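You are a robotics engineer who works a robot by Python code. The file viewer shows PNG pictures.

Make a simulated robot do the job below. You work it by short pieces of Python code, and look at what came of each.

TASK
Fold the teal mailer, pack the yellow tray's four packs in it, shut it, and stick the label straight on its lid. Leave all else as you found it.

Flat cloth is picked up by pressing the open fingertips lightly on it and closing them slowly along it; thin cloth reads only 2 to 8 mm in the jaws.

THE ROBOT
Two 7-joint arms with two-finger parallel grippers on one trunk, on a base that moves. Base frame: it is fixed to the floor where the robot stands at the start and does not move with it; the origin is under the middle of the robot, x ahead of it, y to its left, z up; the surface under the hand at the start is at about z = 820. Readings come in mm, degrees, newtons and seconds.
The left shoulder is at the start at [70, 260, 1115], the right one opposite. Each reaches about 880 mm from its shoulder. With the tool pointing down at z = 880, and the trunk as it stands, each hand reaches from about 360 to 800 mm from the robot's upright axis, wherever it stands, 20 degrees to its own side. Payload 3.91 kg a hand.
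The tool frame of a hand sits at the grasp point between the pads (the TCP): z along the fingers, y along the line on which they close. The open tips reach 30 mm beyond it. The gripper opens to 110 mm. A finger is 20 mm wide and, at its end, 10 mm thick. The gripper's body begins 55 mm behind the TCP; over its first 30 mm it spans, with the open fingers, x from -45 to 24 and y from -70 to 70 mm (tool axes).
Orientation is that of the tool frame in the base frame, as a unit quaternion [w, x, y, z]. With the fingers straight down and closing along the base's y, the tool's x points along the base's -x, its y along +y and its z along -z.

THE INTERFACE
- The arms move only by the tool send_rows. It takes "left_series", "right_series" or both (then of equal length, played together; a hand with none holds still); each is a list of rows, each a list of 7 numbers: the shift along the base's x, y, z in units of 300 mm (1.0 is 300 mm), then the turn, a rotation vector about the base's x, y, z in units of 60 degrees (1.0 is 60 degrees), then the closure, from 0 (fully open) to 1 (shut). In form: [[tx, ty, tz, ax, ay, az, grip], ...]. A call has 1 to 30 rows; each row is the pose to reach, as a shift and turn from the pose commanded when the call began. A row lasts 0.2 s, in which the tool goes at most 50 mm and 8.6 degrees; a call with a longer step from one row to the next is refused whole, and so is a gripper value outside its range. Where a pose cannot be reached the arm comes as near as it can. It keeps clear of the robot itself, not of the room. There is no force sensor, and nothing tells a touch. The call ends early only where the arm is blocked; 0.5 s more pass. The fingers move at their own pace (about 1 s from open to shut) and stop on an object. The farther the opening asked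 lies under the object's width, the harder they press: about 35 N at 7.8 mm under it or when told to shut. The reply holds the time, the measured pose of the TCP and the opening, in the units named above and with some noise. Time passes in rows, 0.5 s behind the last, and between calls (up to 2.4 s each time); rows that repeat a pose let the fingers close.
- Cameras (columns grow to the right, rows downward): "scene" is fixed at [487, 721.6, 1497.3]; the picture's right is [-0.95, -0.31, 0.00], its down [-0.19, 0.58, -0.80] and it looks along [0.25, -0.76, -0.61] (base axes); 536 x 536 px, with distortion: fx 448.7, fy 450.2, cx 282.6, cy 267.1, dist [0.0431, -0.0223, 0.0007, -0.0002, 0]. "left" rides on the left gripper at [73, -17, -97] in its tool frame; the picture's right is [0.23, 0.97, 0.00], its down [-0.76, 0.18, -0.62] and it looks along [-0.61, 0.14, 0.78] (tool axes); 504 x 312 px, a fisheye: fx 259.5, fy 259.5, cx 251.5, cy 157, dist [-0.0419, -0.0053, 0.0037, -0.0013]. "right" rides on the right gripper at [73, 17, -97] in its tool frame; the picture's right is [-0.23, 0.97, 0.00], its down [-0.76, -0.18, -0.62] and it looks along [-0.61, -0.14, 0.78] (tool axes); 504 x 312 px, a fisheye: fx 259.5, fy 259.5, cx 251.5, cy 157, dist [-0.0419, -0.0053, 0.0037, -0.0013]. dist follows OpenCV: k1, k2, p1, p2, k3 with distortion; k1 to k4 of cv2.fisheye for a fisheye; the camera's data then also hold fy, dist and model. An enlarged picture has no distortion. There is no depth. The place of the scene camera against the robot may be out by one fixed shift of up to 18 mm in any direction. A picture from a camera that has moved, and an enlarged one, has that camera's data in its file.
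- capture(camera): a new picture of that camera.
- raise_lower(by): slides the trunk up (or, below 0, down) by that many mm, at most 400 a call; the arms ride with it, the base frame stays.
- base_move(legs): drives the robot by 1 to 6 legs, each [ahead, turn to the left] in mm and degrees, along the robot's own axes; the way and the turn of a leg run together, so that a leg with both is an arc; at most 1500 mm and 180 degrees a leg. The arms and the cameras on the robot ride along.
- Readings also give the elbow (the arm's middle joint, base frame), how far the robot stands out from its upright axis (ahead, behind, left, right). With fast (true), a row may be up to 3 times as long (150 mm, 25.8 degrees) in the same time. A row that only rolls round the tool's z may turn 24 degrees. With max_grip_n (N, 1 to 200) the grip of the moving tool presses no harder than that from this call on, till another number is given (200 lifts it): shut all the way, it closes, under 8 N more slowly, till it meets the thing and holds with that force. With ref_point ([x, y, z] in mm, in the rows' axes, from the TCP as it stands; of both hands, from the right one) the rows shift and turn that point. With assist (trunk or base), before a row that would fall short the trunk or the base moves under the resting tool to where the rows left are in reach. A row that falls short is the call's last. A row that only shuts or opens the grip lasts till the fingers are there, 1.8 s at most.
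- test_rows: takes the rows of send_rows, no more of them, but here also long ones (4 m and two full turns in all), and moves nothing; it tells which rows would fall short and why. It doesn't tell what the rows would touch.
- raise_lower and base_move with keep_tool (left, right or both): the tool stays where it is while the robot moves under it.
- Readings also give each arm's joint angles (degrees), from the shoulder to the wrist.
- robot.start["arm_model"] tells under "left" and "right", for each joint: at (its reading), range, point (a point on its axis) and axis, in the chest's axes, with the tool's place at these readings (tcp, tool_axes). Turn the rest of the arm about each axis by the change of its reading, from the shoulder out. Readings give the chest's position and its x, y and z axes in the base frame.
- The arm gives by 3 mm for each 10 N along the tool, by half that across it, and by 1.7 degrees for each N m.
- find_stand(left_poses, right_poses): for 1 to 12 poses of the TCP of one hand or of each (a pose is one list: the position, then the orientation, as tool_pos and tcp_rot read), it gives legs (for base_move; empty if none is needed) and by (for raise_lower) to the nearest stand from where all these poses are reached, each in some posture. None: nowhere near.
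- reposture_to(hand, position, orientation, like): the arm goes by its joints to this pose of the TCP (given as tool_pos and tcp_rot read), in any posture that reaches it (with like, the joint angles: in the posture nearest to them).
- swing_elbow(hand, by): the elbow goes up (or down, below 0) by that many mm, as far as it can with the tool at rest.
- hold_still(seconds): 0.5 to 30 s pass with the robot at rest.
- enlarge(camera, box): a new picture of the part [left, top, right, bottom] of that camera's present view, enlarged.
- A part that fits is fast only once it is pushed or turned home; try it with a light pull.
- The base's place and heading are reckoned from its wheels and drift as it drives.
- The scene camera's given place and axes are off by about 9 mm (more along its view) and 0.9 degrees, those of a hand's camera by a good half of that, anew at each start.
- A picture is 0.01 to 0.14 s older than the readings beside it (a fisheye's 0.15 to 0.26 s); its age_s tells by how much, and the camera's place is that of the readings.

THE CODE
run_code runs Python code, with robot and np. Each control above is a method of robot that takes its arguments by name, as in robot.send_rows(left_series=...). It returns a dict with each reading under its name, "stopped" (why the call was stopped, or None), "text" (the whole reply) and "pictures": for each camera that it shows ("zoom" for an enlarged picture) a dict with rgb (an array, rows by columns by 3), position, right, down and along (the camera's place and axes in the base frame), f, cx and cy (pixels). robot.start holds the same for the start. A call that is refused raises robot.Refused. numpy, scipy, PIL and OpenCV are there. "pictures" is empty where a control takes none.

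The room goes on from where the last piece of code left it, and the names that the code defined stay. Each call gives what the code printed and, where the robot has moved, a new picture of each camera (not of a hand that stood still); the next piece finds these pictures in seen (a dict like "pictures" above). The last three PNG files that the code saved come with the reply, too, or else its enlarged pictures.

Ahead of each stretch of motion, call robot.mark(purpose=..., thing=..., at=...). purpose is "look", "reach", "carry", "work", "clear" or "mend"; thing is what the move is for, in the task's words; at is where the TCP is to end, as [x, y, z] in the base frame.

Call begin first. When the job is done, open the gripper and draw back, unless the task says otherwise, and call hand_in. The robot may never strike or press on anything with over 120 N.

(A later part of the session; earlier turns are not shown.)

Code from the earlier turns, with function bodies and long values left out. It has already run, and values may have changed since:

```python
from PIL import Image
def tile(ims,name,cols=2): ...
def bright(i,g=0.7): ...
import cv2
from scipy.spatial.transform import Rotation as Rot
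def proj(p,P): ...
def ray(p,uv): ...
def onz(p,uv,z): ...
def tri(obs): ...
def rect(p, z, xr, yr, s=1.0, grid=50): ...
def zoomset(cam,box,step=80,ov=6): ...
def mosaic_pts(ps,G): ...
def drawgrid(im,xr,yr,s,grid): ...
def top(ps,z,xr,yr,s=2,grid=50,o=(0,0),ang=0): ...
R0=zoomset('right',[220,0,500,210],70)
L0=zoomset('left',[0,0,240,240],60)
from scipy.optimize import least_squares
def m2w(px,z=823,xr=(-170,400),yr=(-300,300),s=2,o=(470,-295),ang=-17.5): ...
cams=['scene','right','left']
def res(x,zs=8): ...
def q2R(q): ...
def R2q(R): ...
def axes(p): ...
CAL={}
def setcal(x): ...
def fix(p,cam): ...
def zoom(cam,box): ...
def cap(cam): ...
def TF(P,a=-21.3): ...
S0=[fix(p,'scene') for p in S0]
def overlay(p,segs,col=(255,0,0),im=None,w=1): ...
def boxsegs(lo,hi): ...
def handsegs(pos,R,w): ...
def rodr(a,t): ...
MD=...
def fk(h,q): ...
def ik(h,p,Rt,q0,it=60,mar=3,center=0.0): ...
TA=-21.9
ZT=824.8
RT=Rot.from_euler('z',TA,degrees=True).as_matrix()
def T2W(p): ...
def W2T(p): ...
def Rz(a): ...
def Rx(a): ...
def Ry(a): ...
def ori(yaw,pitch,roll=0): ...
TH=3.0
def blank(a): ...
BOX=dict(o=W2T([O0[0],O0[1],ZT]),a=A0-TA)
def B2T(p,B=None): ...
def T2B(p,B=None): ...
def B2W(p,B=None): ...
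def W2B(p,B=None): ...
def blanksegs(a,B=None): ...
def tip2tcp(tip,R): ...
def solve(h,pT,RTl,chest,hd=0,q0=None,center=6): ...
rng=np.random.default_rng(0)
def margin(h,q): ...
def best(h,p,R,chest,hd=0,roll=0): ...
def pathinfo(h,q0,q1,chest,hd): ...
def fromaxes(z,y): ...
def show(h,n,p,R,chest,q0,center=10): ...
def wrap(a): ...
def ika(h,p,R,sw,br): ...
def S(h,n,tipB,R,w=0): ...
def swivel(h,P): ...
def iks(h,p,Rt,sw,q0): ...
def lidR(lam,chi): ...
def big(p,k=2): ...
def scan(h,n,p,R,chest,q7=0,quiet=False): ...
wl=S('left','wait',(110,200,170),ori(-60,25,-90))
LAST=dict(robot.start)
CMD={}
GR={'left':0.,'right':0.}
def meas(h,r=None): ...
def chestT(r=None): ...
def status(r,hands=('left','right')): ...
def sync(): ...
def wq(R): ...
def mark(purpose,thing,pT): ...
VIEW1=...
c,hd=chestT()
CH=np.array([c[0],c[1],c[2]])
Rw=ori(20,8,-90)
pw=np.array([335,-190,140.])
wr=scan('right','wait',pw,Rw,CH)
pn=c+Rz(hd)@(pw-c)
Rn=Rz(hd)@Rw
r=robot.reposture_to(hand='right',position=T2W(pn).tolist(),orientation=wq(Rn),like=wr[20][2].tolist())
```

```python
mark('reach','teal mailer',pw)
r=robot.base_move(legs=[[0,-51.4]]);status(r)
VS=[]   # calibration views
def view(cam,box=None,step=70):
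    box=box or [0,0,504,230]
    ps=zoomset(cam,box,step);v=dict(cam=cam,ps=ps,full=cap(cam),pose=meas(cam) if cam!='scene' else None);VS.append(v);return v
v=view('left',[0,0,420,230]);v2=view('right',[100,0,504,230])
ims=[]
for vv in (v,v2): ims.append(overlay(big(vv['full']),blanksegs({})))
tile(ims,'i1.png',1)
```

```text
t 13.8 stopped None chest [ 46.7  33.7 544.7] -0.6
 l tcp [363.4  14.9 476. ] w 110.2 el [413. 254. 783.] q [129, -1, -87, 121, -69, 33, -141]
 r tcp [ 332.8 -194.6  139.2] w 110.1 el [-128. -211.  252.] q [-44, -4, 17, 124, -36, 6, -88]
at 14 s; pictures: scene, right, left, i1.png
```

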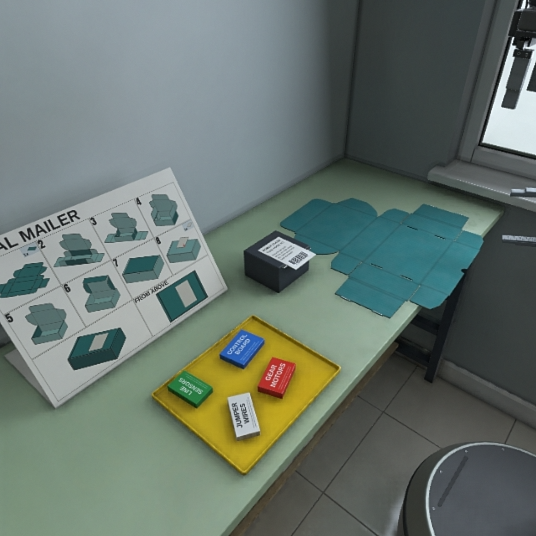

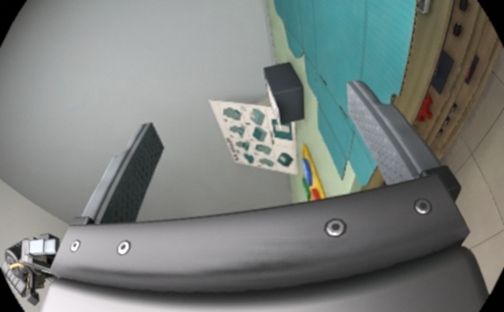

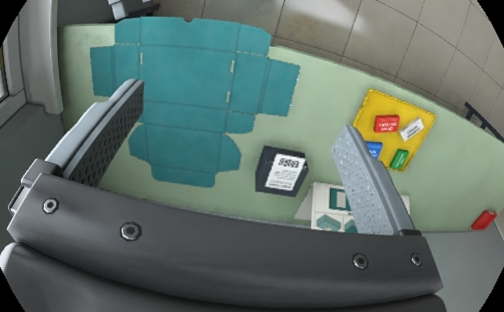

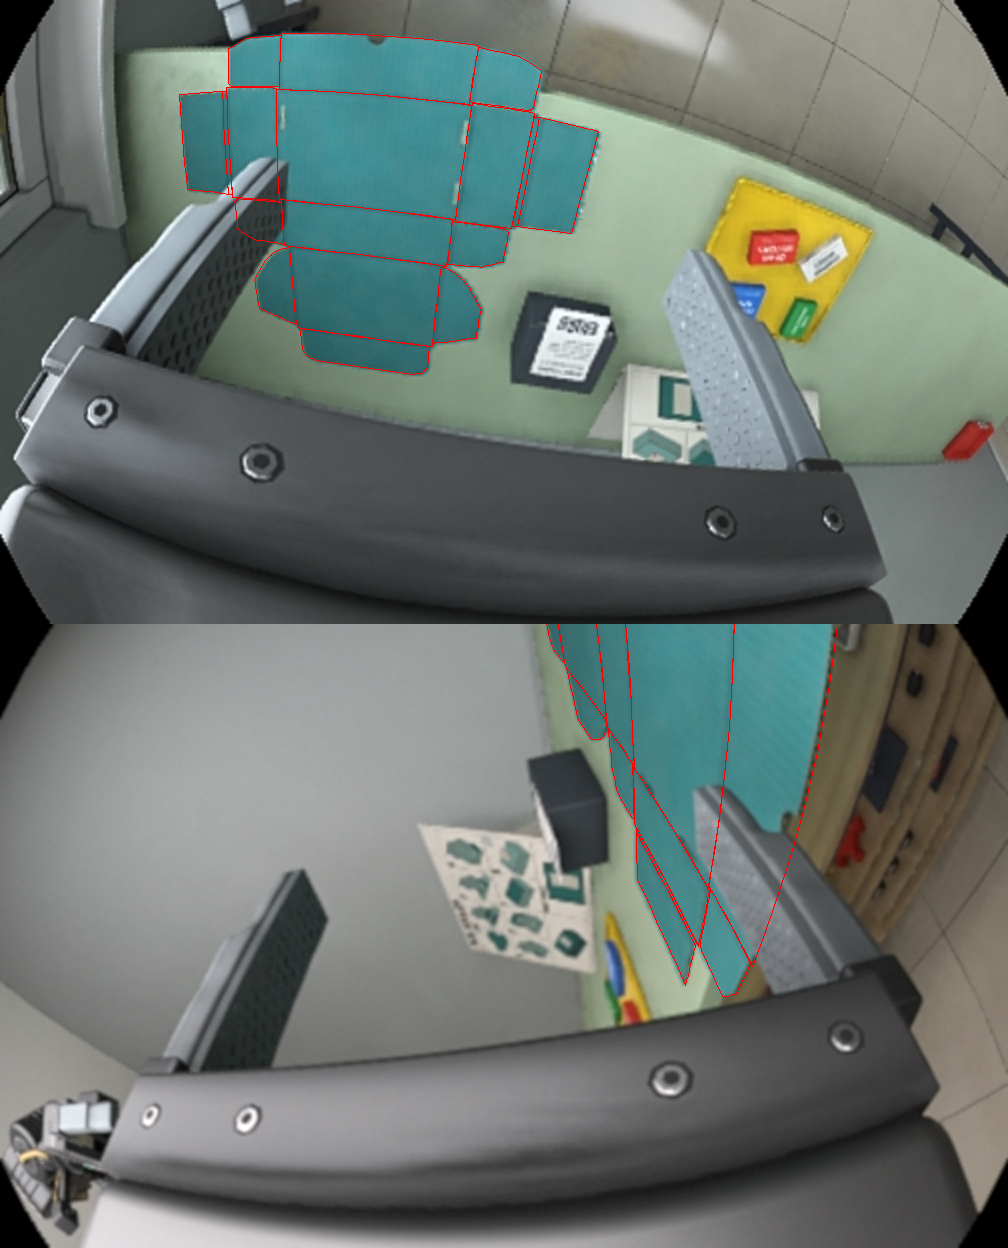

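```python
c,hd=chestT();CH=c.copy()
Rl=ori(-68,22,-90);pl=tip2tcp((600,125,150),Rl)
wl=scan('left','wait',pl,Rl,CH);print({k:v[2].round() for k,v in wl.items()})
mark('reach','teal mailer',pl)
r=robot.reposture_to(hand='left',position=T2W(pl).tolist(),orientation=wq(Rl),like=wl[50][2].tolist());sync();CMD['left']=(pl,Rl);status(r)
v=view('left',[0,0,504,230])
Image.fromarray(overlay(big(v['full']),blanksegs({}))).save('i1.png')
```

```text
l wait         sw 10..110 (ev 375..) best 60 m43 q[31, 37, -47, 93, -37, 4, 129] el [297. 503. 284.]
{10: array([ 20.,  12.,   1.,  86., -78., -15., 110.]), 20: array([ 20.,  18.,  -8.,  88., -70., -10., 113.]), 30: array([ 21.,  23., -17.,  89., -62.,  -6., 117.]), 40: array([ 23.,  28., -26.,  91., -54.,  -2., 121.]), 50: array([ 27.,  33., -36.,  92., -46.,   1., 125.]), 60: array([ 31.,  37., -47.,  93., -37.,   4., 129.]), 70: array([ 37.,  40., -59.,  94., -28.,   6., 134.]), 80: array([ 43.,  43., -72.,  94., -18.,   8., 139.]), 90: array([ 51.,  44., -85.,  95.,  -9.,   9., 144.]), 100: array([ 58.,  44., -99.,  95.,   1.,   9., 149.]), 110: array([  65.,   42., -112.,   95.,   10.,    9.,  153.])}
t 19.3 stopped None chest [ 46.7  33.5 545.1] -0.6
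 l tcp [588.5 151.3 161. ] w 110.2 el [286. 484. 264.] q [26, 33, -36, 92, -45, 2, 125] dev [-1.1  0.5 -0.2] [-0.2 -0.1  0.2]
 r tcp [ 333.  -194.5  139.2] w 110.1 el [-127. -209.  251.] q [-44, -4, 17, 123, -36, 6, -88] dev [0.2 0.1 0. ] [0. 0. 0.]
at 19 s; pictures: scene, left, i1.png
```

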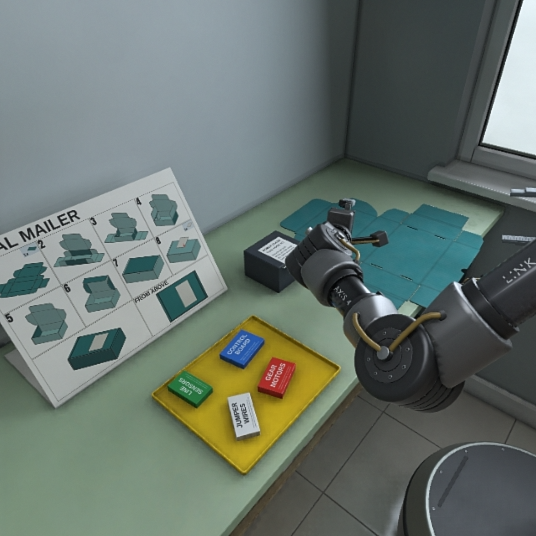

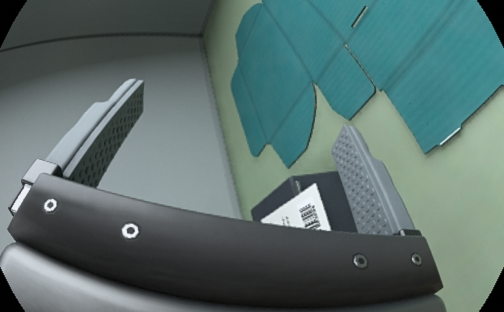

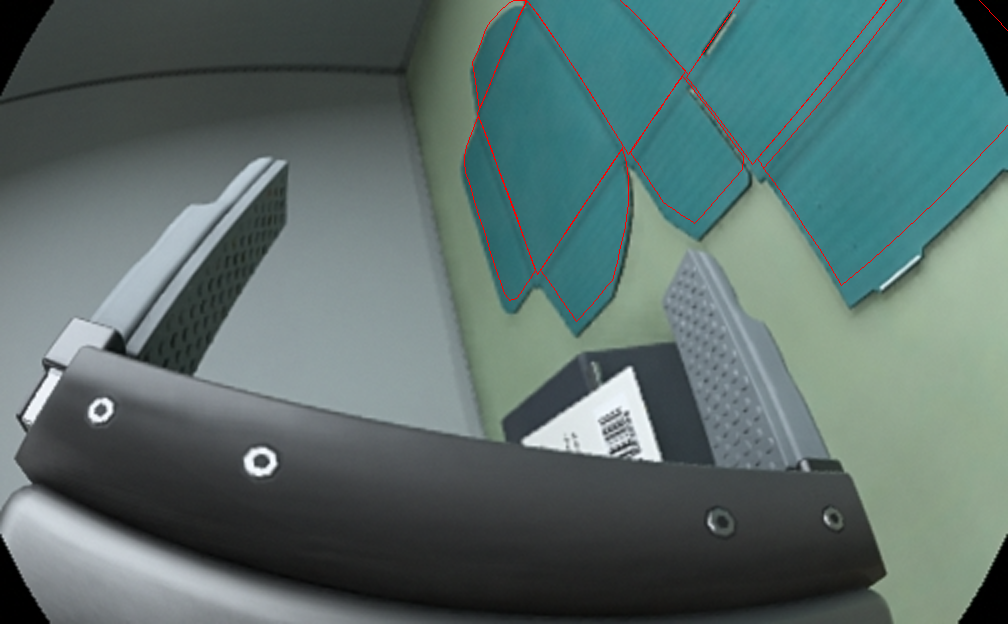

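```python
half=[(-146,14),(-146,114),(-143.5,114.5),(-140.5,160),(-128,186),(-83,186),None,(-72.5,190),(-69.5,264.3),(-56,264.3),None,(-22,264.3),(22,264.3),None,(56,264.3),(69.5,264.3),(72.5,190),None,(83,186),(128,186),(140.5,160),(143.5,118),None,(178,149),(210,168.5),(264,168.5),(286,106.5),None,(293,102),(335,102),None,(357,78),(357,0)]
EP=[];EN=[]
for s in (1,-1):
    for a,b in zip(half[:-1],half[1:]):
        if a is None or b is None:continue
        a=np.array(a,float)*[1,s];b=np.array(b,float)*[1,s];L=np.linalg.norm(b-a)
        if L<10:continue
        t=(b-a)/L;n=np.array([-t[1],t[0]])*s
        for k in np.arange(4,L-3.9,6): EP.append(a+t*k);EN.append(n)
EP=np.array(EP);EN=np.array(EN)
def measure_outline(ps,B,z,rng_=14):
    ts=np.arange(-rng_,rng_+.01,.25);G2=EP[:,None]+EN[:,None]*ts[None,:,None]
    G=B2W(np.concatenate([G2,np.full(G2.shape[:2]+(1,),z)],-1),B)
    im=mosaic_pts(ps,G).astype(float);te=(im[...,2]-im[...,0]);su=im.sum(-1)+1
    out=[]
    for i in range(len(EP)):
        r=te[i]/su[i]
        if su[i].min()<3 or r[:6].min()<0.12 or r[-6:].max()>0.05: continue
        o=im[i,-4:].mean(0)
        if not (o[1]>o[2]+8 and o[1]>o[0]+5 or EP[i,0]<-120 and o[0]>o[2]+3): continue
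        lv=np.median(te[i][r>0.12]);lo=min(0,te[i].min())*0.5;k=np.argmax(te[i]<(lv+lo)/2)
        if k<3:continue
        f=(te[i,k-1]-(lv+lo)/2)/(te[i,k-1]-te[i,k]+1e-9)
        out.append((i,G[i,k-1]*(1-f)+G[i,k]*f))
    return out
VALL=[('scene',S0,0),('right',R0,0),('left',L0,0),('right',VIEW1['right'],1),('left',VIEW1['left'],1)]+[(v['cam'],v['ps'],2) for v in VS]
def calib(VALL,z0=3.0,verbose=True,zfix=None):
    global BOX
    OBS=[]
    for c,ps,st_ in VALL:
        ps=[fix(p,c) for p in ps];m=measure_outline(ps,BOX,z0,16);p=ps[0]
        D=np.array([g-p['position'] for i,g in m])@axes(p)
        OBS.append((c,p['raw'],st_,np.array([i for i,g in m]),D))
    nv=len(OBS)
    def res(x,det=False):
        r=[];B=dict(o=np.array([x[0],x[1],0]),a=x[2]);z=x[3];info=[]
        for j,(c,(pos,A),st_,idx,D) in enumerate(OBS):
            k=cams.index(c);dp=x[6+6*k:9+6*k];dr=x[9+6*k:12+6*k];e=x[30+6*j:36+6*j]
            o=pos+A@dp+e[:3];d=D@(Rot.from_rotvec(np.radians(e[3:])).as_matrix()@A@Rot.from_rotvec(np.radians(dr)).as_matrix()).T
            if c!='scene' and st_<2:
                b=x[24+3*st_:27+3*st_];o=Rz(b[2])@o+[b[0],b[1],0];d=d@Rz(b[2]).T
            Q=o+d*((z+ZT-o[2])/d[:,2])[:,None];q=W2B(Q,B)[:,:2]
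            w=np.abs(d[:,2])/np.linalg.norm(d,axis=1)
            er=((q-EP[idx]*x[4:6])*EN[idx]).sum(1);info.append((c,len(er),float(np.median(np.abs(er)).round(2)),e.round(1)))
            r.append(np.arcsinh(er*w/0.5)*0.5);r.append(e[:3]/0.4);r.append(e[3:]/0.12)
        for k,c in enumerate(cams): r+=[x[6+6*k:9+6*k]/(9 if c=='scene' else 3.5),x[9+6*k:12+6*k]/(0.55 if c=='scene' else 0.35)]
        r+=[x[24:30]/[3,3,.6,3,3,.6],(x[4:6]-1)/.01,[(z-3)/8 if zfix is None else (z-zfix)/.2]]
        return info if det else np.concatenate(r)
    x0=np.r_[BOX['o'][:2],BOX['a'],z0,1,1,np.concatenate([np.r_[CAL[c][0],CAL[c][1]] for c in cams]),np.zeros(6+6*nv)]
    s=least_squares(res,x0);x=s.x;sd=np.sqrt(np.diag(np.linalg.inv(s.jac.T@s.jac)))
    if verbose:
        print('box',x[:6].round(3),'sd',sd[:6].round(3));print(x[6:24].reshape(3,6));print(sd[6:24].reshape(3,6));print('odo',x[24:30])
        for i in res(x,True):print(i)
    for k,c in enumerate(cams): CAL[c]=(x[6+6*k:9+6*k],x[9+6*k:12+6*k])
    BOX=dict(o=np.array([x[0],x[1],0]),a=x[2]);return x
x=calib(VALL,verbose=False);x=calib(VALL,x[3])
```

```text
box [ 538.79 -105.71    4.07   -0.38    1.      1.  ] sd [0.94 0.74 0.11 0.87 0.   0.  ]
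[[ 5.57  8.34 -8.8   0.49  0.24 -0.35]
 [ 0.65  1.69  4.66 -0.19 -0.23 -0.29]
 [ 3.99  1.89  6.92  0.01  0.27 -0.69]]
[[2.68 1.75 2.67 0.14 0.16 0.14]
 [1.07 1.13 1.1  0.12 0.1  0.1 ]
 [0.93 0.9  1.24 0.08 0.09 0.1 ]]
odo [ 0.54  1.15  0.23 -0.14  2.36  0.37]
('scene', 174, 0.09, array([-0.,  0., -0., -0.,  0.,  0.]))
('right', 145, 0.17, array([-0. ,  0.1,  0.1,  0.1, -0. , -0. ]))
('left', 128, 0.17, array([ 0. , -0.1,  0. , -0.1, -0. ,  0. ]))
('right', 131, 0.11, array([ 0. , -0.1, -0.2, -0.1,  0. , -0. ]))
('left', 155, 0.15, array([-0.1,  0.1, -0.1,  0.1,  0. ,  0. ]))
('left', 190, 0.13, array([ 0.1,  0. ,  0.1,  0. , -0. ,  0.1]))
('right', 118, 0.29, array([-0. ,  0.1,  0. , -0. , -0.1,  0.1]))
('left', 118, 0.1, array([-0. , -0.2, -0. , -0.1,  0. , -0.1]))
at 19 s; pictures: none, as the robot has not moved
```

```python
def hsegs(h,r=None):
    r=r or LAST;return handsegs(np.array(r[h+'_tool_pos']),q2R(r[h+'_tcp_rot']),r[h+'_width'])
def zat(cam,P,half=30):
    p=cap(cam);uv=proj(p,np.asarray(P,float));W,H=(536,536) if cam=='scene' else (504,312)
    c=np.clip(uv,half,[W-half,H-half]);return zoom(cam,[c[0]-half,c[1]-half,c[0]+half,c[1]+half])
ims=[]
for h in ('left','right'):
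    p,R=meas(h)
    for s in (-1,1):
        z=zat(h,T2W(p+R@[0,s*58,15]),40);ims.append(overlay(z,hsegs(h),im=bright(z['rgb'],.8)))
for h in ('left','right'):
    p,R=meas(h);z=zat('scene',T2W(p+R@[0,0,-30]),60);ims.append(overlay(z,hsegs(h),im=bright(z['rgb'],.7)))
tile(ims,'i1.png',3)
```

```text
at 19 s; pictures: i1.png
```

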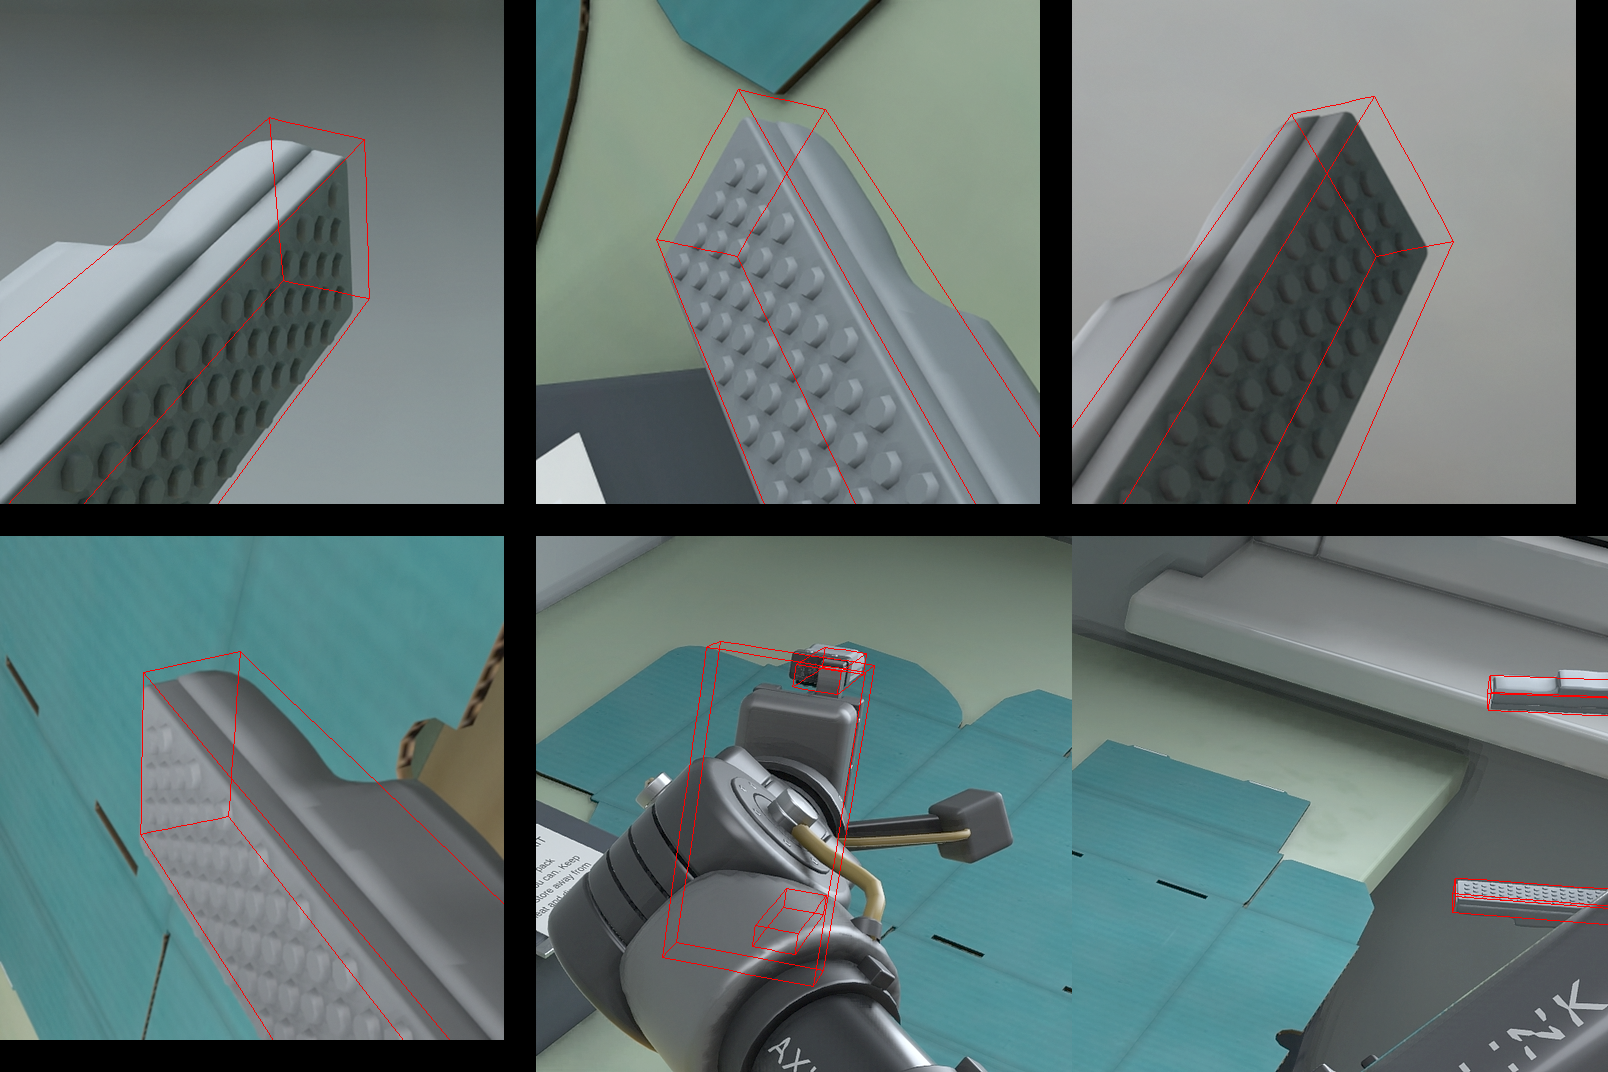

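```python
TIPOBS=[]
px={('left',-1):[(347,158),(353,311)],('left',1):[(210,117),(131,250)],('right',-1):[(280,113),(356,252)],('right',1):[(144,150),(142,309)]}
NOM={'left':np.array([73,-17,-97.]),'right':np.array([73,17,-97.])}
for (h,s),uvs in px.items():
    p,R=meas(h);z=zat(h,T2W(p+R@[0,s*58,15]),40);pos,A=z['raw'];Rw_=RT@R
    for sx,uv in zip((1,-1),uvs): TIPOBS.append((h,sx,s,Rw_.T@(pos-T2W(p)),Rw_.T@A,ray(z,uv)@axes(z)))
print(TIPOBS[0][3],TIPOBS[-1][3])
def calib(VALL,z0=3.0,verbose=True,zfix=None):
    global BOX
    OBS=[]
    for c,ps,st_ in VALL:
        ps=[fix(p,c) for p in ps];m=measure_outline(ps,BOX,z0,16);p=ps[0]
        D=np.array([g-p['position'] for i,g in m])@axes(p)
        OBS.append((c,p['raw'],st_,np.array([i for i,g in m]),D))
    nv=len(OBS)
    def res(x,det=False):
        r=[];B=dict(o=np.array([x[0],x[1],0]),a=x[2]);z=x[3];info=[]
        for j,(c,(pos,A),st_,idx,D) in enumerate(OBS):
            k=cams.index(c);dp=x[6+6*k:9+6*k];dr=x[9+6*k:12+6*k];e=x[30+6*j:36+6*j]
            o=pos+A@dp+e[:3];d=D@(Rot.from_rotvec(np.radians(e[3:])).as_matrix()@A@Rot.from_rotvec(np.radians(dr)).as_matrix()).T
            if c!='scene' and st_<2:
                b=x[24+3*st_:27+3*st_];o=Rz(b[2])@o+[b[0],b[1],0];d=d@Rz(b[2]).T
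            Q=o+d*((z+ZT-o[2])/d[:,2])[:,None];q=W2B(Q,B)[:,:2]
            w=np.abs(d[:,2])/np.linalg.norm(d,axis=1)
            er=((q-EP[idx]*x[4:6])*EN[idx]).sum(1);info.append((c,len(er),float(np.median(np.abs(er)).round(2)),e.round(1)))
            r.append(np.arcsinh(er*w/0.5)*0.5);r.append(e[:3]/0.4);r.append(e[3:]/0.12)
        for c,sx,s,o,A,d in TIPOBS:
            k=cams.index(c);dp=x[6+6*k:9+6*k];dr=x[9+6*k:12+6*k]
            X=np.array([sx*(10+x[-3]),s*(55+x[-2]),30+x[-1]]);dd=A@Rot.from_rotvec(np.radians(dr)).as_matrix()@d
            r.append(np.cross(X-o-A@dp,dd)/0.4)
        r.append(x[-3:]/[.5,.8,1])
        for k,c in enumerate(cams): r+=[x[6+6*k:9+6*k]/(9 if c=='scene' else np.array([3,3,6])),x[9+6*k:12+6*k]/(0.55 if c=='scene' else 0.35)]
        r+=[x[24:30]/[3,3,.6,3,3,.6],(x[4:6]-1)/.01,[(z-3)/8 if zfix is None else (z-zfix)/.2]]
        return info if det else np.concatenate(r)
    x0=np.r_[BOX['o'][:2],BOX['a'],z0,1,1,np.concatenate([np.r_[CAL[c][0],CAL[c][1]] for c in cams]),np.zeros(9+6*nv)]
    s=least_squares(res,x0);x=s.x;sd=np.sqrt(np.diag(np.linalg.inv(s.jac.T@s.jac)))
    if verbose:
        print('box',x[:4].round(2),x[4:6]*100,'sd',sd[:4].round(2),'cost',s.cost);print(x[6:24].reshape(3,6));print('odo',x[24:30],'tip',x[-3:])
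        for i in res(x,True):print(i)
    for k,c in enumerate(cams): CAL[c]=(x[6+6*k:9+6*k],x[9+6*k:12+6*k])
    BOX=dict(o=np.array([x[0],x[1],0]),a=x[2]);return x
x=calib(VALL,-0.4)
def setZT(z):
    global ZT
    for h in CMD: CMD[h]=(CMD[h][0]+[0,0,ZT-z],CMD[h][1])
    ZT=z
setZT(ZT+x[3]-3);print(ZT)
LV=[fix(p,'left') for p in VS[0]['ps']]
Image.fromarray(top(LV,ZT,(360,900),(-540,640),1.3,50,(0,0),TA)).save('i1.png')
```

```text
[ 70.86 -17.4  -97.09] [ 71.64  17.02 -98.21]
box [ 538.52 -106.24    4.05   -0.86] [100.35 100.24] sd [0.71 0.59 0.09 0.55] cost 36.075250356689935
[[ 6.41  8.2  -6.72  0.48  0.25 -0.33]
 [ 2.    0.88  5.4  -0.18 -0.23 -0.33]
 [ 4.33  0.67  7.86  0.01  0.25 -0.7 ]]
odo [0.75 0.27 0.17 0.07 1.51 0.33] tip [-0.51  0.68 -1.5 ]
('scene', 174, 0.09, array([-0.,  0., -0., -0.,  0.,  0.]))
('right', 145, 0.2, array([-0.1, -0. ,  0.2,  0.1, -0. , -0. ]))
('left', 128, 0.17, array([ 0.1,  0. ,  0.2, -0.1, -0.1,  0.1]))
('right', 130, 0.11, array([ 0.1, -0.1, -0.3, -0.1,  0. , -0. ]))
('left', 155, 0.15, array([-0.1,  0.1, -0.1,  0.1,  0. ,  0. ]))
('left', 192, 0.16, array([ 0.2, -0.2, -0. , -0. , -0. ,  0. ]))
('right', 118, 0.23, array([-0.2,  0.1,  0. ,  0. , -0.1,  0.1]))
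('left', 118, 0.1, array([-0. ,  0. , -0. , -0. ,  0. , -0.1]))
820.9408715349623
at 19 s; pictures: i1.png
```

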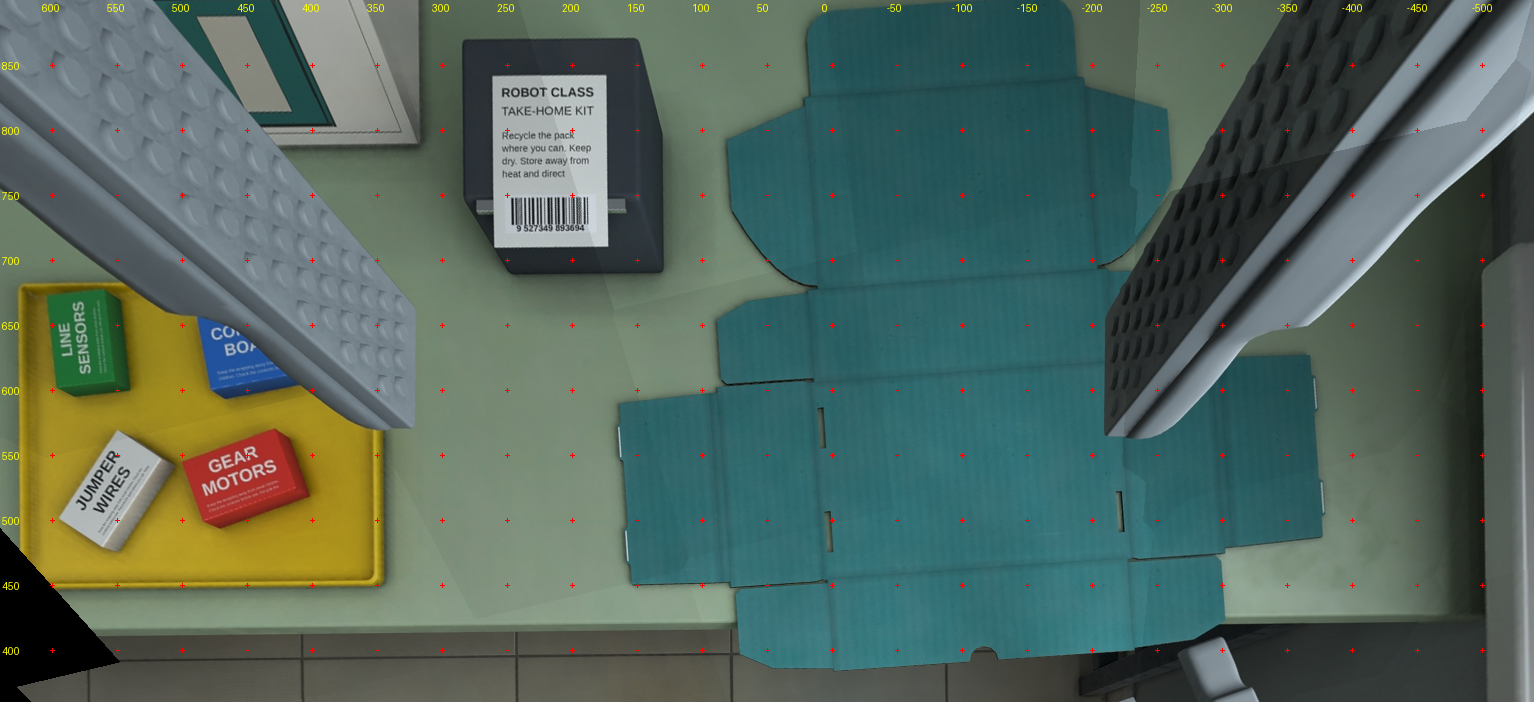

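```python
from scipy.interpolate import PchipInterpolator
def rv(R): return Rot.from_matrix(R).as_rotvec()
def ex(v): return Rot.from_rotvec(v).as_matrix()
def path(h,wps,v=40,w=7,start=None,n=None):
    """wps: (p,R,width[,v]) in the table frame; smooth rows through them"""
    p0,R0_,g0=start or (CMD[h][0],CMD[h][1],110*(1-GR[h]))
    Ps=[np.array(p0,float)];Rs=[R0_];G=[g0];T=[0.]
    for wp in wps:
        vv=wp[3] if len(wp)>3 else v
        p=np.array(wp[0],float);d=max(np.linalg.norm(p-Ps[-1])/vv,np.degrees(np.linalg.norm(rv(wp[1]@Rs[-1].T)))/w,abs(wp[2]-G[-1])/22,0.3)
        Ps.append(p);Rs.append(wp[1]);G.append(wp[2]);T.append(T[-1]+d)
    Q=[Rot.from_matrix(R).as_quat() for R in Rs]
    for i in range(1,len(Q)):
        if Q[i]@Q[i-1]<0:Q[i]=-Q[i]
    f=PchipInterpolator(T,np.c_[np.array(Ps),np.array(Q),G]);N=n or int(np.ceil(T[-1]))
    while True:
        X=f(np.linspace(0,T[-1],N+1));out=[(x[:3],Rot.from_quat(x[3:7]).as_matrix(),float(x[7])) for x in X]
        if all(np.linalg.norm(b[0]-a[0])<49 and np.degrees(np.linalg.norm(rv(b[1]@a[1].T)))<8.4 for a,b in zip(out[:-1],out[1:])):break
        N+=1
    return out[1:]
def torows(h,seq):
    p0,R0_=CMD[h]
    return [[float(x) for x in np.r_[RT@(p-p0)/300,np.degrees(RT@rv(R@R0_.T))/60,np.clip(1-w/110,0,1)]] for p,R,w in seq]
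def pad(L,R_):
    if L and R_:
        n=max(len(L),len(R_));L=L+[L[-1]]*(n-len(L));R_=R_+[R_[-1]]*(n-len(R_))
    return L,R_
def test(L=None,R=None):
    L,R=pad(L,R);kw={}
    def thin(s): 
        return s if len(s)<=30 else [s[int(round(i))] for i in np.linspace(0,len(s)-1,30)]
    if L: kw['left_series']=torows('left',thin(L))
    if R: kw['right_series']=torows('right',thin(R))
    return robot.test_rows(**kw)['text']
def send(L=None,R=None,**opt):
    L,R=pad(L,R);n=len(L or R)
    for i in range(0,n,30):
        kw=dict(opt)
        if L: kw['left_series']=torows('left',L[i:i+30])
        if R: kw['right_series']=torows('right',R[i:i+30])
        r=robot.send_rows(**kw)
        for h,s in (('left',L),('right',R)):
            if s: e=s[i:i+30][-1];CMD[h]=(np.array(e[0],float),e[1]);GR[h]=float(np.clip(1-e[2]/110,0,1))
        status(r,[h for h,s in (('left',L),('right',R)) if s])
        if r['stopped'] or 'short' in r['text']:
            print('!!!',r['text']);raise RuntimeError('move did not finish')
    return r
def gridbox(lo,hi,st=7):
    ax=[np.linspace(l,h_,max(2,int(np.ceil((h_-l)/st))+1)) for l,h_ in zip(lo,hi)]
    G=np.stack(np.meshgrid(*ax,indexing='ij'),-1).reshape(-1,3);lo=np.array(lo);hi=np.array(hi)
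    return G[(np.isclose(G,lo)|np.isclose(G,hi)).any(1)]
_u=rng.normal(size=(300,3));_u/=np.linalg.norm(_u,axis=1)[:,None]
_cy=np.array([[46*np.cos(a),46*np.sin(a),z] for a in np.linspace(0,6.28,30) for z in np.linspace(-165,-125,5)])
BODY={h:dict(rail=gridbox((-24,-64,-85),(24,64,-55)),body=np.r_[gridbox((-27,-56,-125),(27,56,-85)),gridbox((-46,-35,-125),(-24,35,-70)),_cy],
      cam=np.r_[gridbox((60,s*17-18,-128),(100,s*17+18,-88)),gridbox((25,s*17-7,-135),(70,s*17+7,-115))],wrist=_u*62+[0,0,-195]) for h,s in (('left',-1),('right',1))}
def handpts(h,p,R,w):
    o={}
    for s,n in ((1,'f+'),(-1,'f-')):
        f=np.r_[gridbox((-10,w/2,8),(10,w/2+10,30),5),gridbox((-10,w/2,-50),(10,w/2+16,8),5),gridbox((-14,w/2,-62),(14,w/2+18,-48))]
        o[n]=f*[1,s,1]
    o.update(BODY[h]);return {k:P@R.T+p for k,P in o.items()}
ENV=dict(table=((423,-520,-28),(1000,1000,0)),disp=((690,130,0),(798,246,76)),label=((656,148,72),(700,228,79)),sill=((-300,-620,35),(672,-465,68)),wall=((-300,-700,-800),(1000,-514,900)),tray=((449,346,0),(678,615,16)),board=((785,315,0),(950,760,300)))
def dbox(P,lo,hi):
    d=np.maximum(np.array(lo)-P,P-np.array(hi));return np.linalg.norm(np.maximum(d,0),axis=1)+np.minimum(d.max(1),0)
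def dpanel(P,poly):
    o=poly[0];n=np.cross(poly[1]-o,poly[2]-o);n/=np.linalg.norm(n);c=poly.mean(0);dn=(P-o)@n;Q=P-dn[:,None]*n
    ins=np.ones(len(P),bool);de=np.full(len(P),1e9)
    for a,b in zip(poly,np.roll(poly,-1,0)):
        t=b-a;m=np.cross(n,t);m*=np.sign(m@(c-a));ins&=(Q-a)@m>=0
        s=np.clip((Q-a)@t/(t@t),0,1);de=np.minimum(de,np.linalg.norm(Q-a-s[:,None]*t,axis=1))
    return np.hypot(dn,np.where(ins,0,de))-TH/2
def clear(h,seq,ang=None,B=None,thr=10,other=None,skip=()):
    worst={}
    for i,(p,R,w) in enumerate(seq):
        H=handpts(h,p,R,w);a=ang[i] if isinstance(ang,list) else ang
        pan={k:B2T(P,B) for k,P in blank(a).items()} if a is not None else {}
        for k,P in H.items():
            ds={n:dbox(P,*b).min() for n,b in ENV.items()}
            ds.update({n:dpanel(P,poly).min() for n,poly in pan.items() if n not in skip})
            if other is not None:
                oo=other[min(i,len(other)-1)];Q=np.concatenate(list(handpts('left' if h=='right' else 'right',*oo).values()))
                ds['OTHER']=cKDTree(Q).query(P)[0].min()-15
            for n,d in ds.items():
                if d<thr and d<worst.get((k,n),(1e9,))[0]: worst[(k,n)]=(round(float(d),1),i)
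    print(h,len(seq),'rows;',worst or 'clear')
from scipy.spatial import cKDTree
Rp=ori(14,0,-90);tipP=B2T((-146+24.5,28,1.5));pP=tip2tcp(tipP,Rp);print(tipP)
Rq=path('right',[(pP+[-45,-12,25],Rp,40),(pP+[-32,-8,0],Rp,36,25)])
clear('right',Rq,{});print(test(R=Rq))
mark('reach','teal mailer',pP)
send(R=Rq)
def look(cam,PT,half=45,ang=None,B=None,g=0.8,extra=()):
    z=zat(cam,T2W(PT),half);segs=[T2W(s) for s in extra]
    if ang is not None: segs+=blanksegs(ang,B)
    return overlay(z,segs,im=bright(z['rgb'],g)) if segs else bright(z['rgb'],g)
edge=[[(423.5,-300,0),(422.5,0,0)]]
tile([look('right',tipP,80,{},extra=edge),look('scene',tipP,40,{},extra=edge)],'i1.png')
```

```text
[415.35 -86.89   1.5 ]
right 6 rows; clear
every row is in reach
t 21.4 stopped None chest [ 46.8  33.6 548.2] -0.6
 r tcp [ 355.1 -101.7    2.5] w 35.7 el [ -50. -177.  211.] q [-31, -8, 2, 83, -24, 34, -110] dev [0.8 0.4 1. ] [-0.1  0.  -0.2]
at 21 s; pictures: scene, right, i1.png
```

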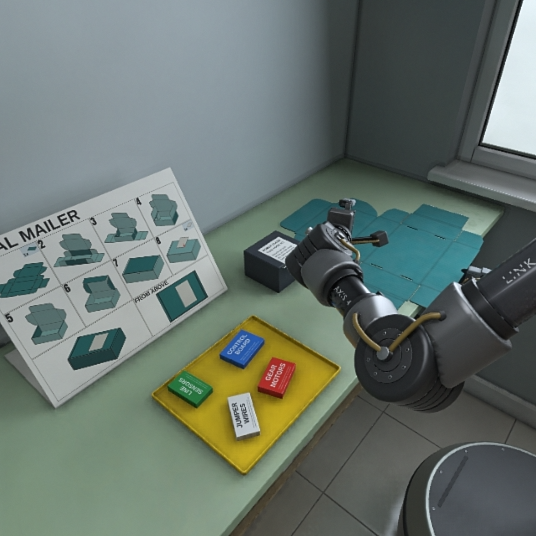

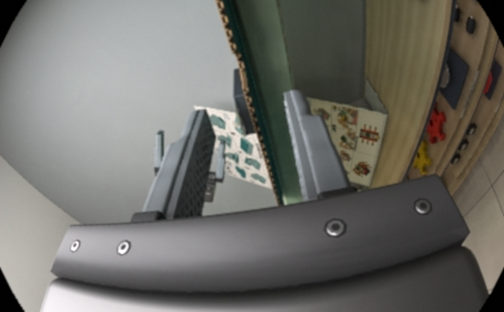

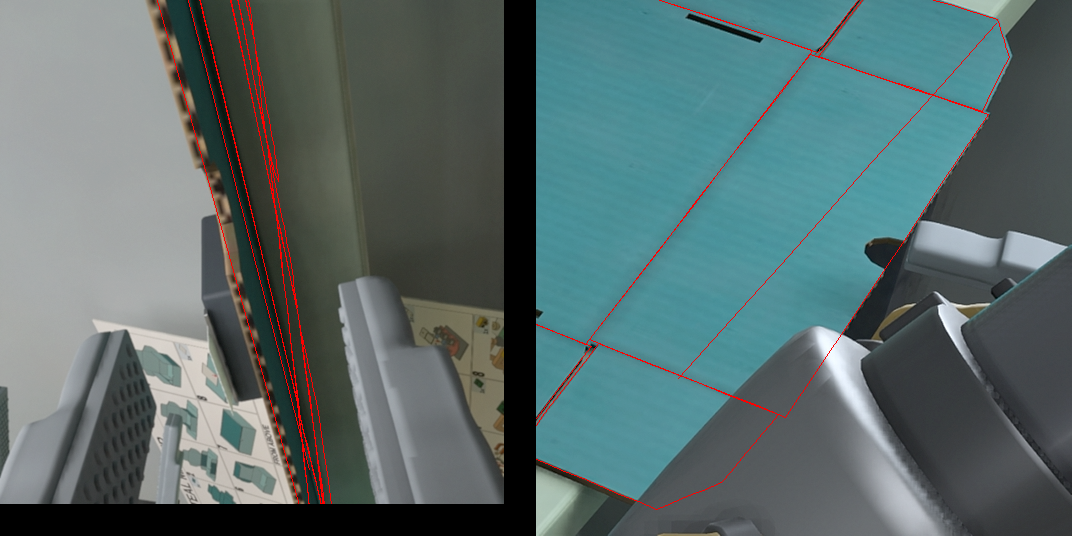

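```python
def resync(h): CMD[h]=meas(h)
resync('right')
mark('reach','teal mailer',pP)
send(R=path('right',[(pP,Rp,30,16)])+[(pP,Rp,0)])
BP=dict(o=np.array([461.,-118,0]),a=0.)
pB=T2B(pP);RB=Rz(-BOX['a'])@Rp          # the grip in the blank's frame
pLow=B2T(pB,BP);RLow=Rz(BP['a'])@RB
pUp=pLow+[0,0,115]
Rq=path('right',[(pP+[-10,-1,14],Rp,0,14),(pUp,RLow,0,24)])
clear('right',Rq);print(test(R=Rq))
if 1<LAST['right_width']<4.5:
    mark('carry','teal mailer',pUp);send(R=Rq)
```

```text
t 23.1 stopped None chest [ 46.7  33.7 548.2] -0.6
 r tcp [385.8 -93.5   1.2] w 2.3 el [ -30. -173.  201.] q [-27, -8, 1, 81, -23, 32, -110] dev [-0.4  0.6 -0.3] [-0.   0.1  0.2]
right 7 rows; clear
every row is in reach
t 25.0 stopped None chest [ 46.8  33.8 548.7] -0.6
 r tcp [308.7 -93.3 115.9] w 2.3 el [-145. -161.  277.] q [-48, -9, -6, 111, -14, 24, -107] dev [-1.3  1.9 -0.6] [0.  0.1 0.2]
at 25 s; pictures: scene, right
```

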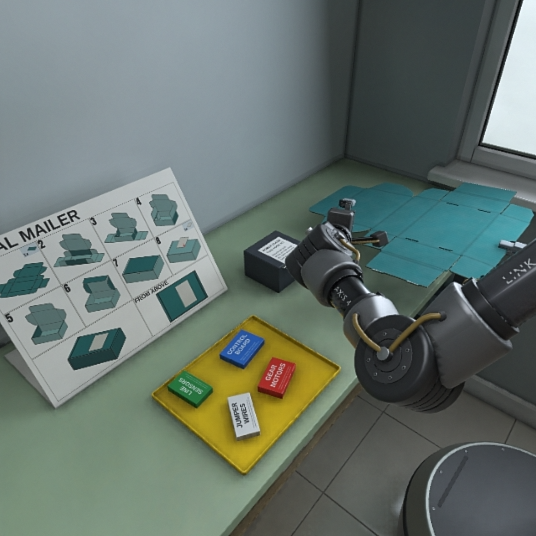

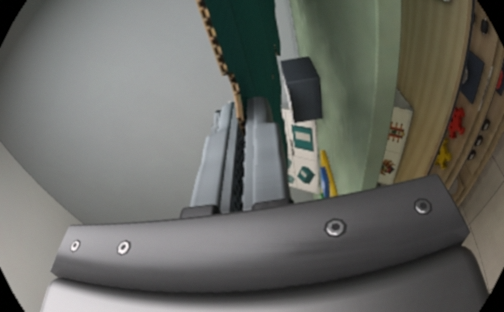

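```python
zs=zoom('scene',[300,150,536,330]);lf=cap('left');zl=zoom('left',[230,0,430,200]);zr=zoom('right',[170,0,370,200])
tile([bright(zs['rgb']),zl['rgb'],bright(zr['rgb'],.6),cv2.resize(lf['rgb'],(536,332))],'i1.png')
```

```text
at 25 s; pictures: i1.png
```

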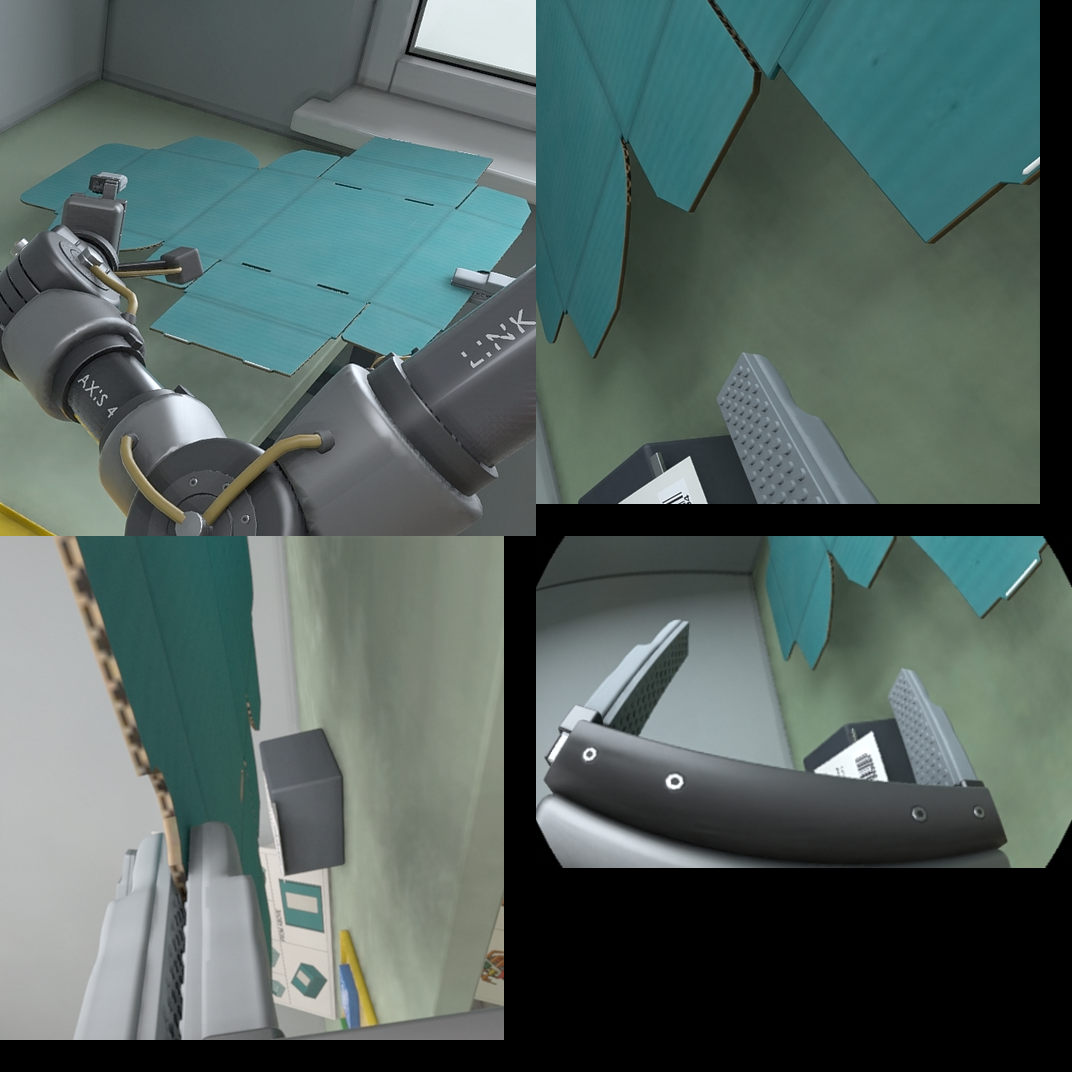

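```python
def frames(a):
    g=lambda k:a.get(k,0.)
    def H(R,p): p=np.array(p,float);M=np.eye(4);M[:3,:3]=R;M[:3,3]=p-R@p;return M
    F={'floor':np.eye(4),'F':H(Ry(g('F')),(-75,0,0)),'B':H(Ry(-g('B')),(75,0,0))}
    F['lid']=F['B']@H(Ry(-g('lid')),(146,0,0));F['tuck']=F['lid']@H(Ry(-g('tuck')),(292.5,0,0))
    for s,n in ((1,'L'),(-1,'R')):
        F['eF'+n]=F['F']@H(Rx(s*g('eF'+n)),(0,s*114.3,0));F['eB'+n]=F['B']@H(Rx(s*g('eB'+n)),(0,s*114.3,0))
        F['S'+n]=H(Rx(s*g('S'+n)),(0,s*117.3,0));F['sp'+n]=F['S'+n]@H(Rx(s*g('I'+n)/2),(0,s*188.5,0));F['I'+n]=F['sp'+n]@H(Rx(s*g('I'+n)/2),(0,s*194.7,0))
        F['d'+n]=F['lid']@H(Rx(s*g('d'+n)),(0,s*106.5,0))
    return F
def BR(B): return Rz(B['a'])@Ry(B.get('pitch',0))@Rx(B.get('roll',0))
def B2T(p,B=None): B=B or BOX;return np.asarray(p,float)@BR(B).T+B['o']
def T2B(p,B=None): B=B or BOX;return (np.asarray(p,float)-B['o'])@BR(B)
def ppt(F,n,x,y,z=0): return (F[n]@[x,y,z,1])[:3]+[0,0,TH/2]
def fitbox(obs,B,ang,free,verbose=True):
    """obs: (picture,panel,(x,y,face),(col,row))"""
    def unpack(x):
        B2=dict(B);B2['o']=np.array(B['o'],float);a=dict(ang)
        for k,v in zip(free,x):
            if k in 'uvz':B2['o']['uvz'.index(k)]=v
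            elif k in('a','pitch','roll'):B2[k]=v
            else:a[k]=v
        return B2,a
    def res(x):
        B2,a=unpack(x);F=frames(a);r=[]
        for p,n,q,uv in obs: r.append(np.cross(B2W(ppt(F,n,*q),B2)-p['position'],ray(p,uv)))
        return np.r_[np.concatenate(r),(x-x0)*0.003]
    x0=np.array([B['o']['uvz'.index(k)] if k in 'uvz' else B.get(k,0) if k in('a','pitch','roll') else ang.get(k,0) for k in free],float)
    s=least_squares(res,x0,loss='soft_l1',f_scale=1)
    if verbose: print({k:round(float(v),1) for k,v in zip(free,s.x)},'res',np.linalg.norm(s.fun[:3*len(obs)].reshape(-1,3),axis=1).round(1))
    return unpack(s.x)
t=1.5
obs=[(zs,'IR',(69.5,-264.3,t),(378,138)),(zs,'IR',(-69.5,-264.3,t),(492,158)),(zs,'IL',(69.5,264.3,t),(150,329)),(zs,'IL',(-69.5,264.3,t),(290,374)),(zs,'dR',(264,-168.5,t),(195,137)),
(zs,'floor',(40,-111.3,t),(348,186)),(zs,'floor',(-40,-111.3,t),(405,201)),(zs,'floor',(40,111.3,t),(256,267)),(zs,'floor',(-40,111.3,t),(333,289)),
(zl,'IL',(69.5,264.3,t),(393,242)),(zl,'eBL',(128,186,t),(154,211)),(zl,'eBL',(83,186,t),(219,92)),(zl,'dL',(264,168.5,t),(58,357)),(zl,'dL',(210,168.5,t),(81,305)),(zl,'dL',(148,106.5,t),(86,137))]
B1,a1=fitbox(obs,dict(o=np.array([461,-118,100.]),a=0,pitch=10),{},['u','v','z','a','pitch','roll','B','lid','SL','SR'])
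F=frames(a1)
for n,q in (('F',(-75,0)),('B',(75,0)),('lid',(146,106)),('dL',(178,149)),('dL',(210,168)),('dL',(264,168)),('tuck',(357,0)),('eBL',(128,186)),('IL',(69,264))): print(n,q,B2T(ppt(F,n,*q),B1).round(1))
tile([overlay(zs,blanksegs(a1,B1)),overlay(zl,blanksegs(a1,B1))],'i1.png')
```

```text
{'u': 459.9, 'v': -115.6, 'z': 105.4, 'a': -0.1, 'pitch': 7.6, 'roll': -0.3, 'B': -1.9, 'lid': 1.8, 'SL': 0.5, 'SR': -0.9} res [ 4.6  0.3  0.9  0.4  1.8  1.5 13.3  1.8  0.8  1.   0.6  1.   0.6  1.1  1.5]
F (-75, 0) [ 385.7 -115.5  116.8]
B (75, 0) [ 534.4 -115.7   96.9]
lid (146, 106) [604.5  -9.7  84.7]
dL (178, 149) [636.2  33.2  80.2]
dL (210, 168) [667.9  52.2  75.9]
dL (264, 168) [721.4  52.1  68.7]
tuck (357, 0) [ 813.6 -115.9   57. ]
eBL (128, 186) [586.8  70.3  87.3]
IL (69, 264) [528.7 148.3  97.7]
at 25 s; pictures: i1.png
```

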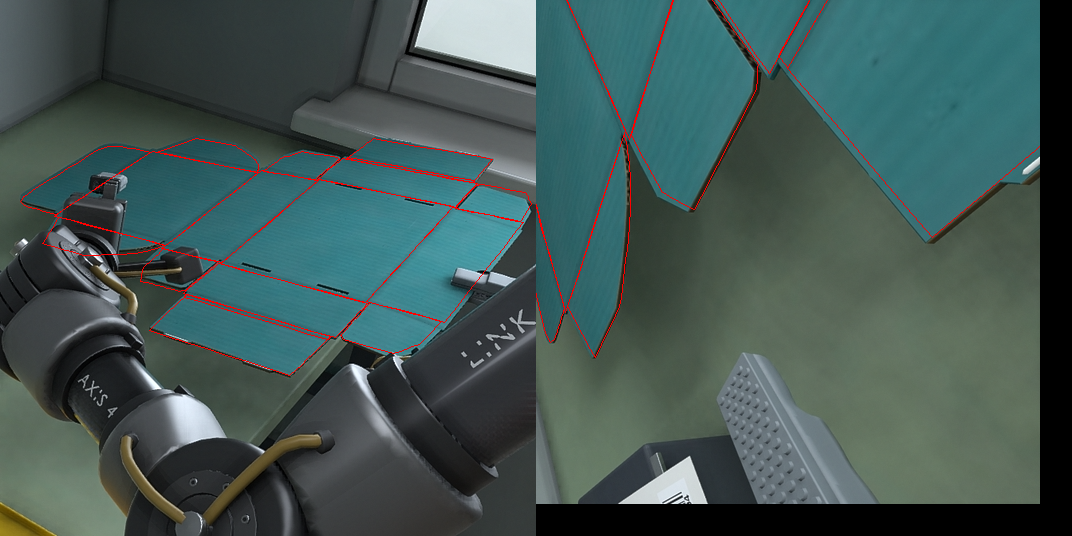

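```python
def at(R,ptool,pT): return np.asarray(pT,float)-R@np.asarray(ptool,float)   # TCP that puts a tool point at pT
def clear(h,seq,ang=None,B=None,thr=10,other=None,skip=()):
    worst={}
    for i,(p,R,w) in enumerate(seq):
        H=handpts(h,p,R,w);a=ang[min(i,len(ang)-1)] if isinstance(ang,list) else ang;Bi=B[min(i,len(B)-1)] if isinstance(B,list) else B
        pan={k:B2T(P,Bi) for k,P in blank(a).items()} if a is not None else {}
        if other is not None: tr=cKDTree(np.concatenate(list(handpts('left' if h=='right' else 'right',*other[min(i,len(other)-1)]).values())))
        for k,P in H.items():
            ds={n:dbox(P,*b).min() for n,b in ENV.items()}
            ds.update({n:dpanel(P,poly).min() for n,poly in pan.items() if n not in skip})
            if other is not None: ds['OTHER']=tr.query(P)[0].min()-15
            for n,d in ds.items():
                if d<thr and d<worst.get(k+':'+n,(1e9,))[0]: worst[k+':'+n]=(round(float(d),1),i)
    print(h,len(seq),'rows;',worst or 'clear')
def now(h): return [(CMD[h][0],CMD[h][1],110*(1-GR[h]))]
BP=dict(o=np.array([461.,-115.6,0]),a=0.)
resync('left')
Rs=ori(-73,10,-90);PADT=(10,55,30)
pS=at(Rs,PADT,B2T((166,101,18),BP))
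dirS=Rs[:,2]*[1,1,0]
Lq=path('left',[(pS-dirS*105+[-12,0,22],Rs,110,30),(pS-dirS*55,Rs,110,30),(pS,Rs,110,25)])
Rq=path('right',[(pUp-[0,0,40],RLow,0,12)],n=3)
Bs=[dict(B1,o=B1['o']+q[0]-pUp) for q in Rq]
clear('left',Lq,a1,Bs,thr=15);print(pS,test(Lq,Rq))
```

```text
left 7 rows; {'f+:eBL': (12.7, 2), 'f+:table': (6.1, 6), 'rail:eBL': (0.1, 6), 'f+:dL': (13.2, 6), 'body:eBL': (14.9, 6)}
[630.72   7.44  77.37] every row is in reach
at 25 s; pictures: scene
```

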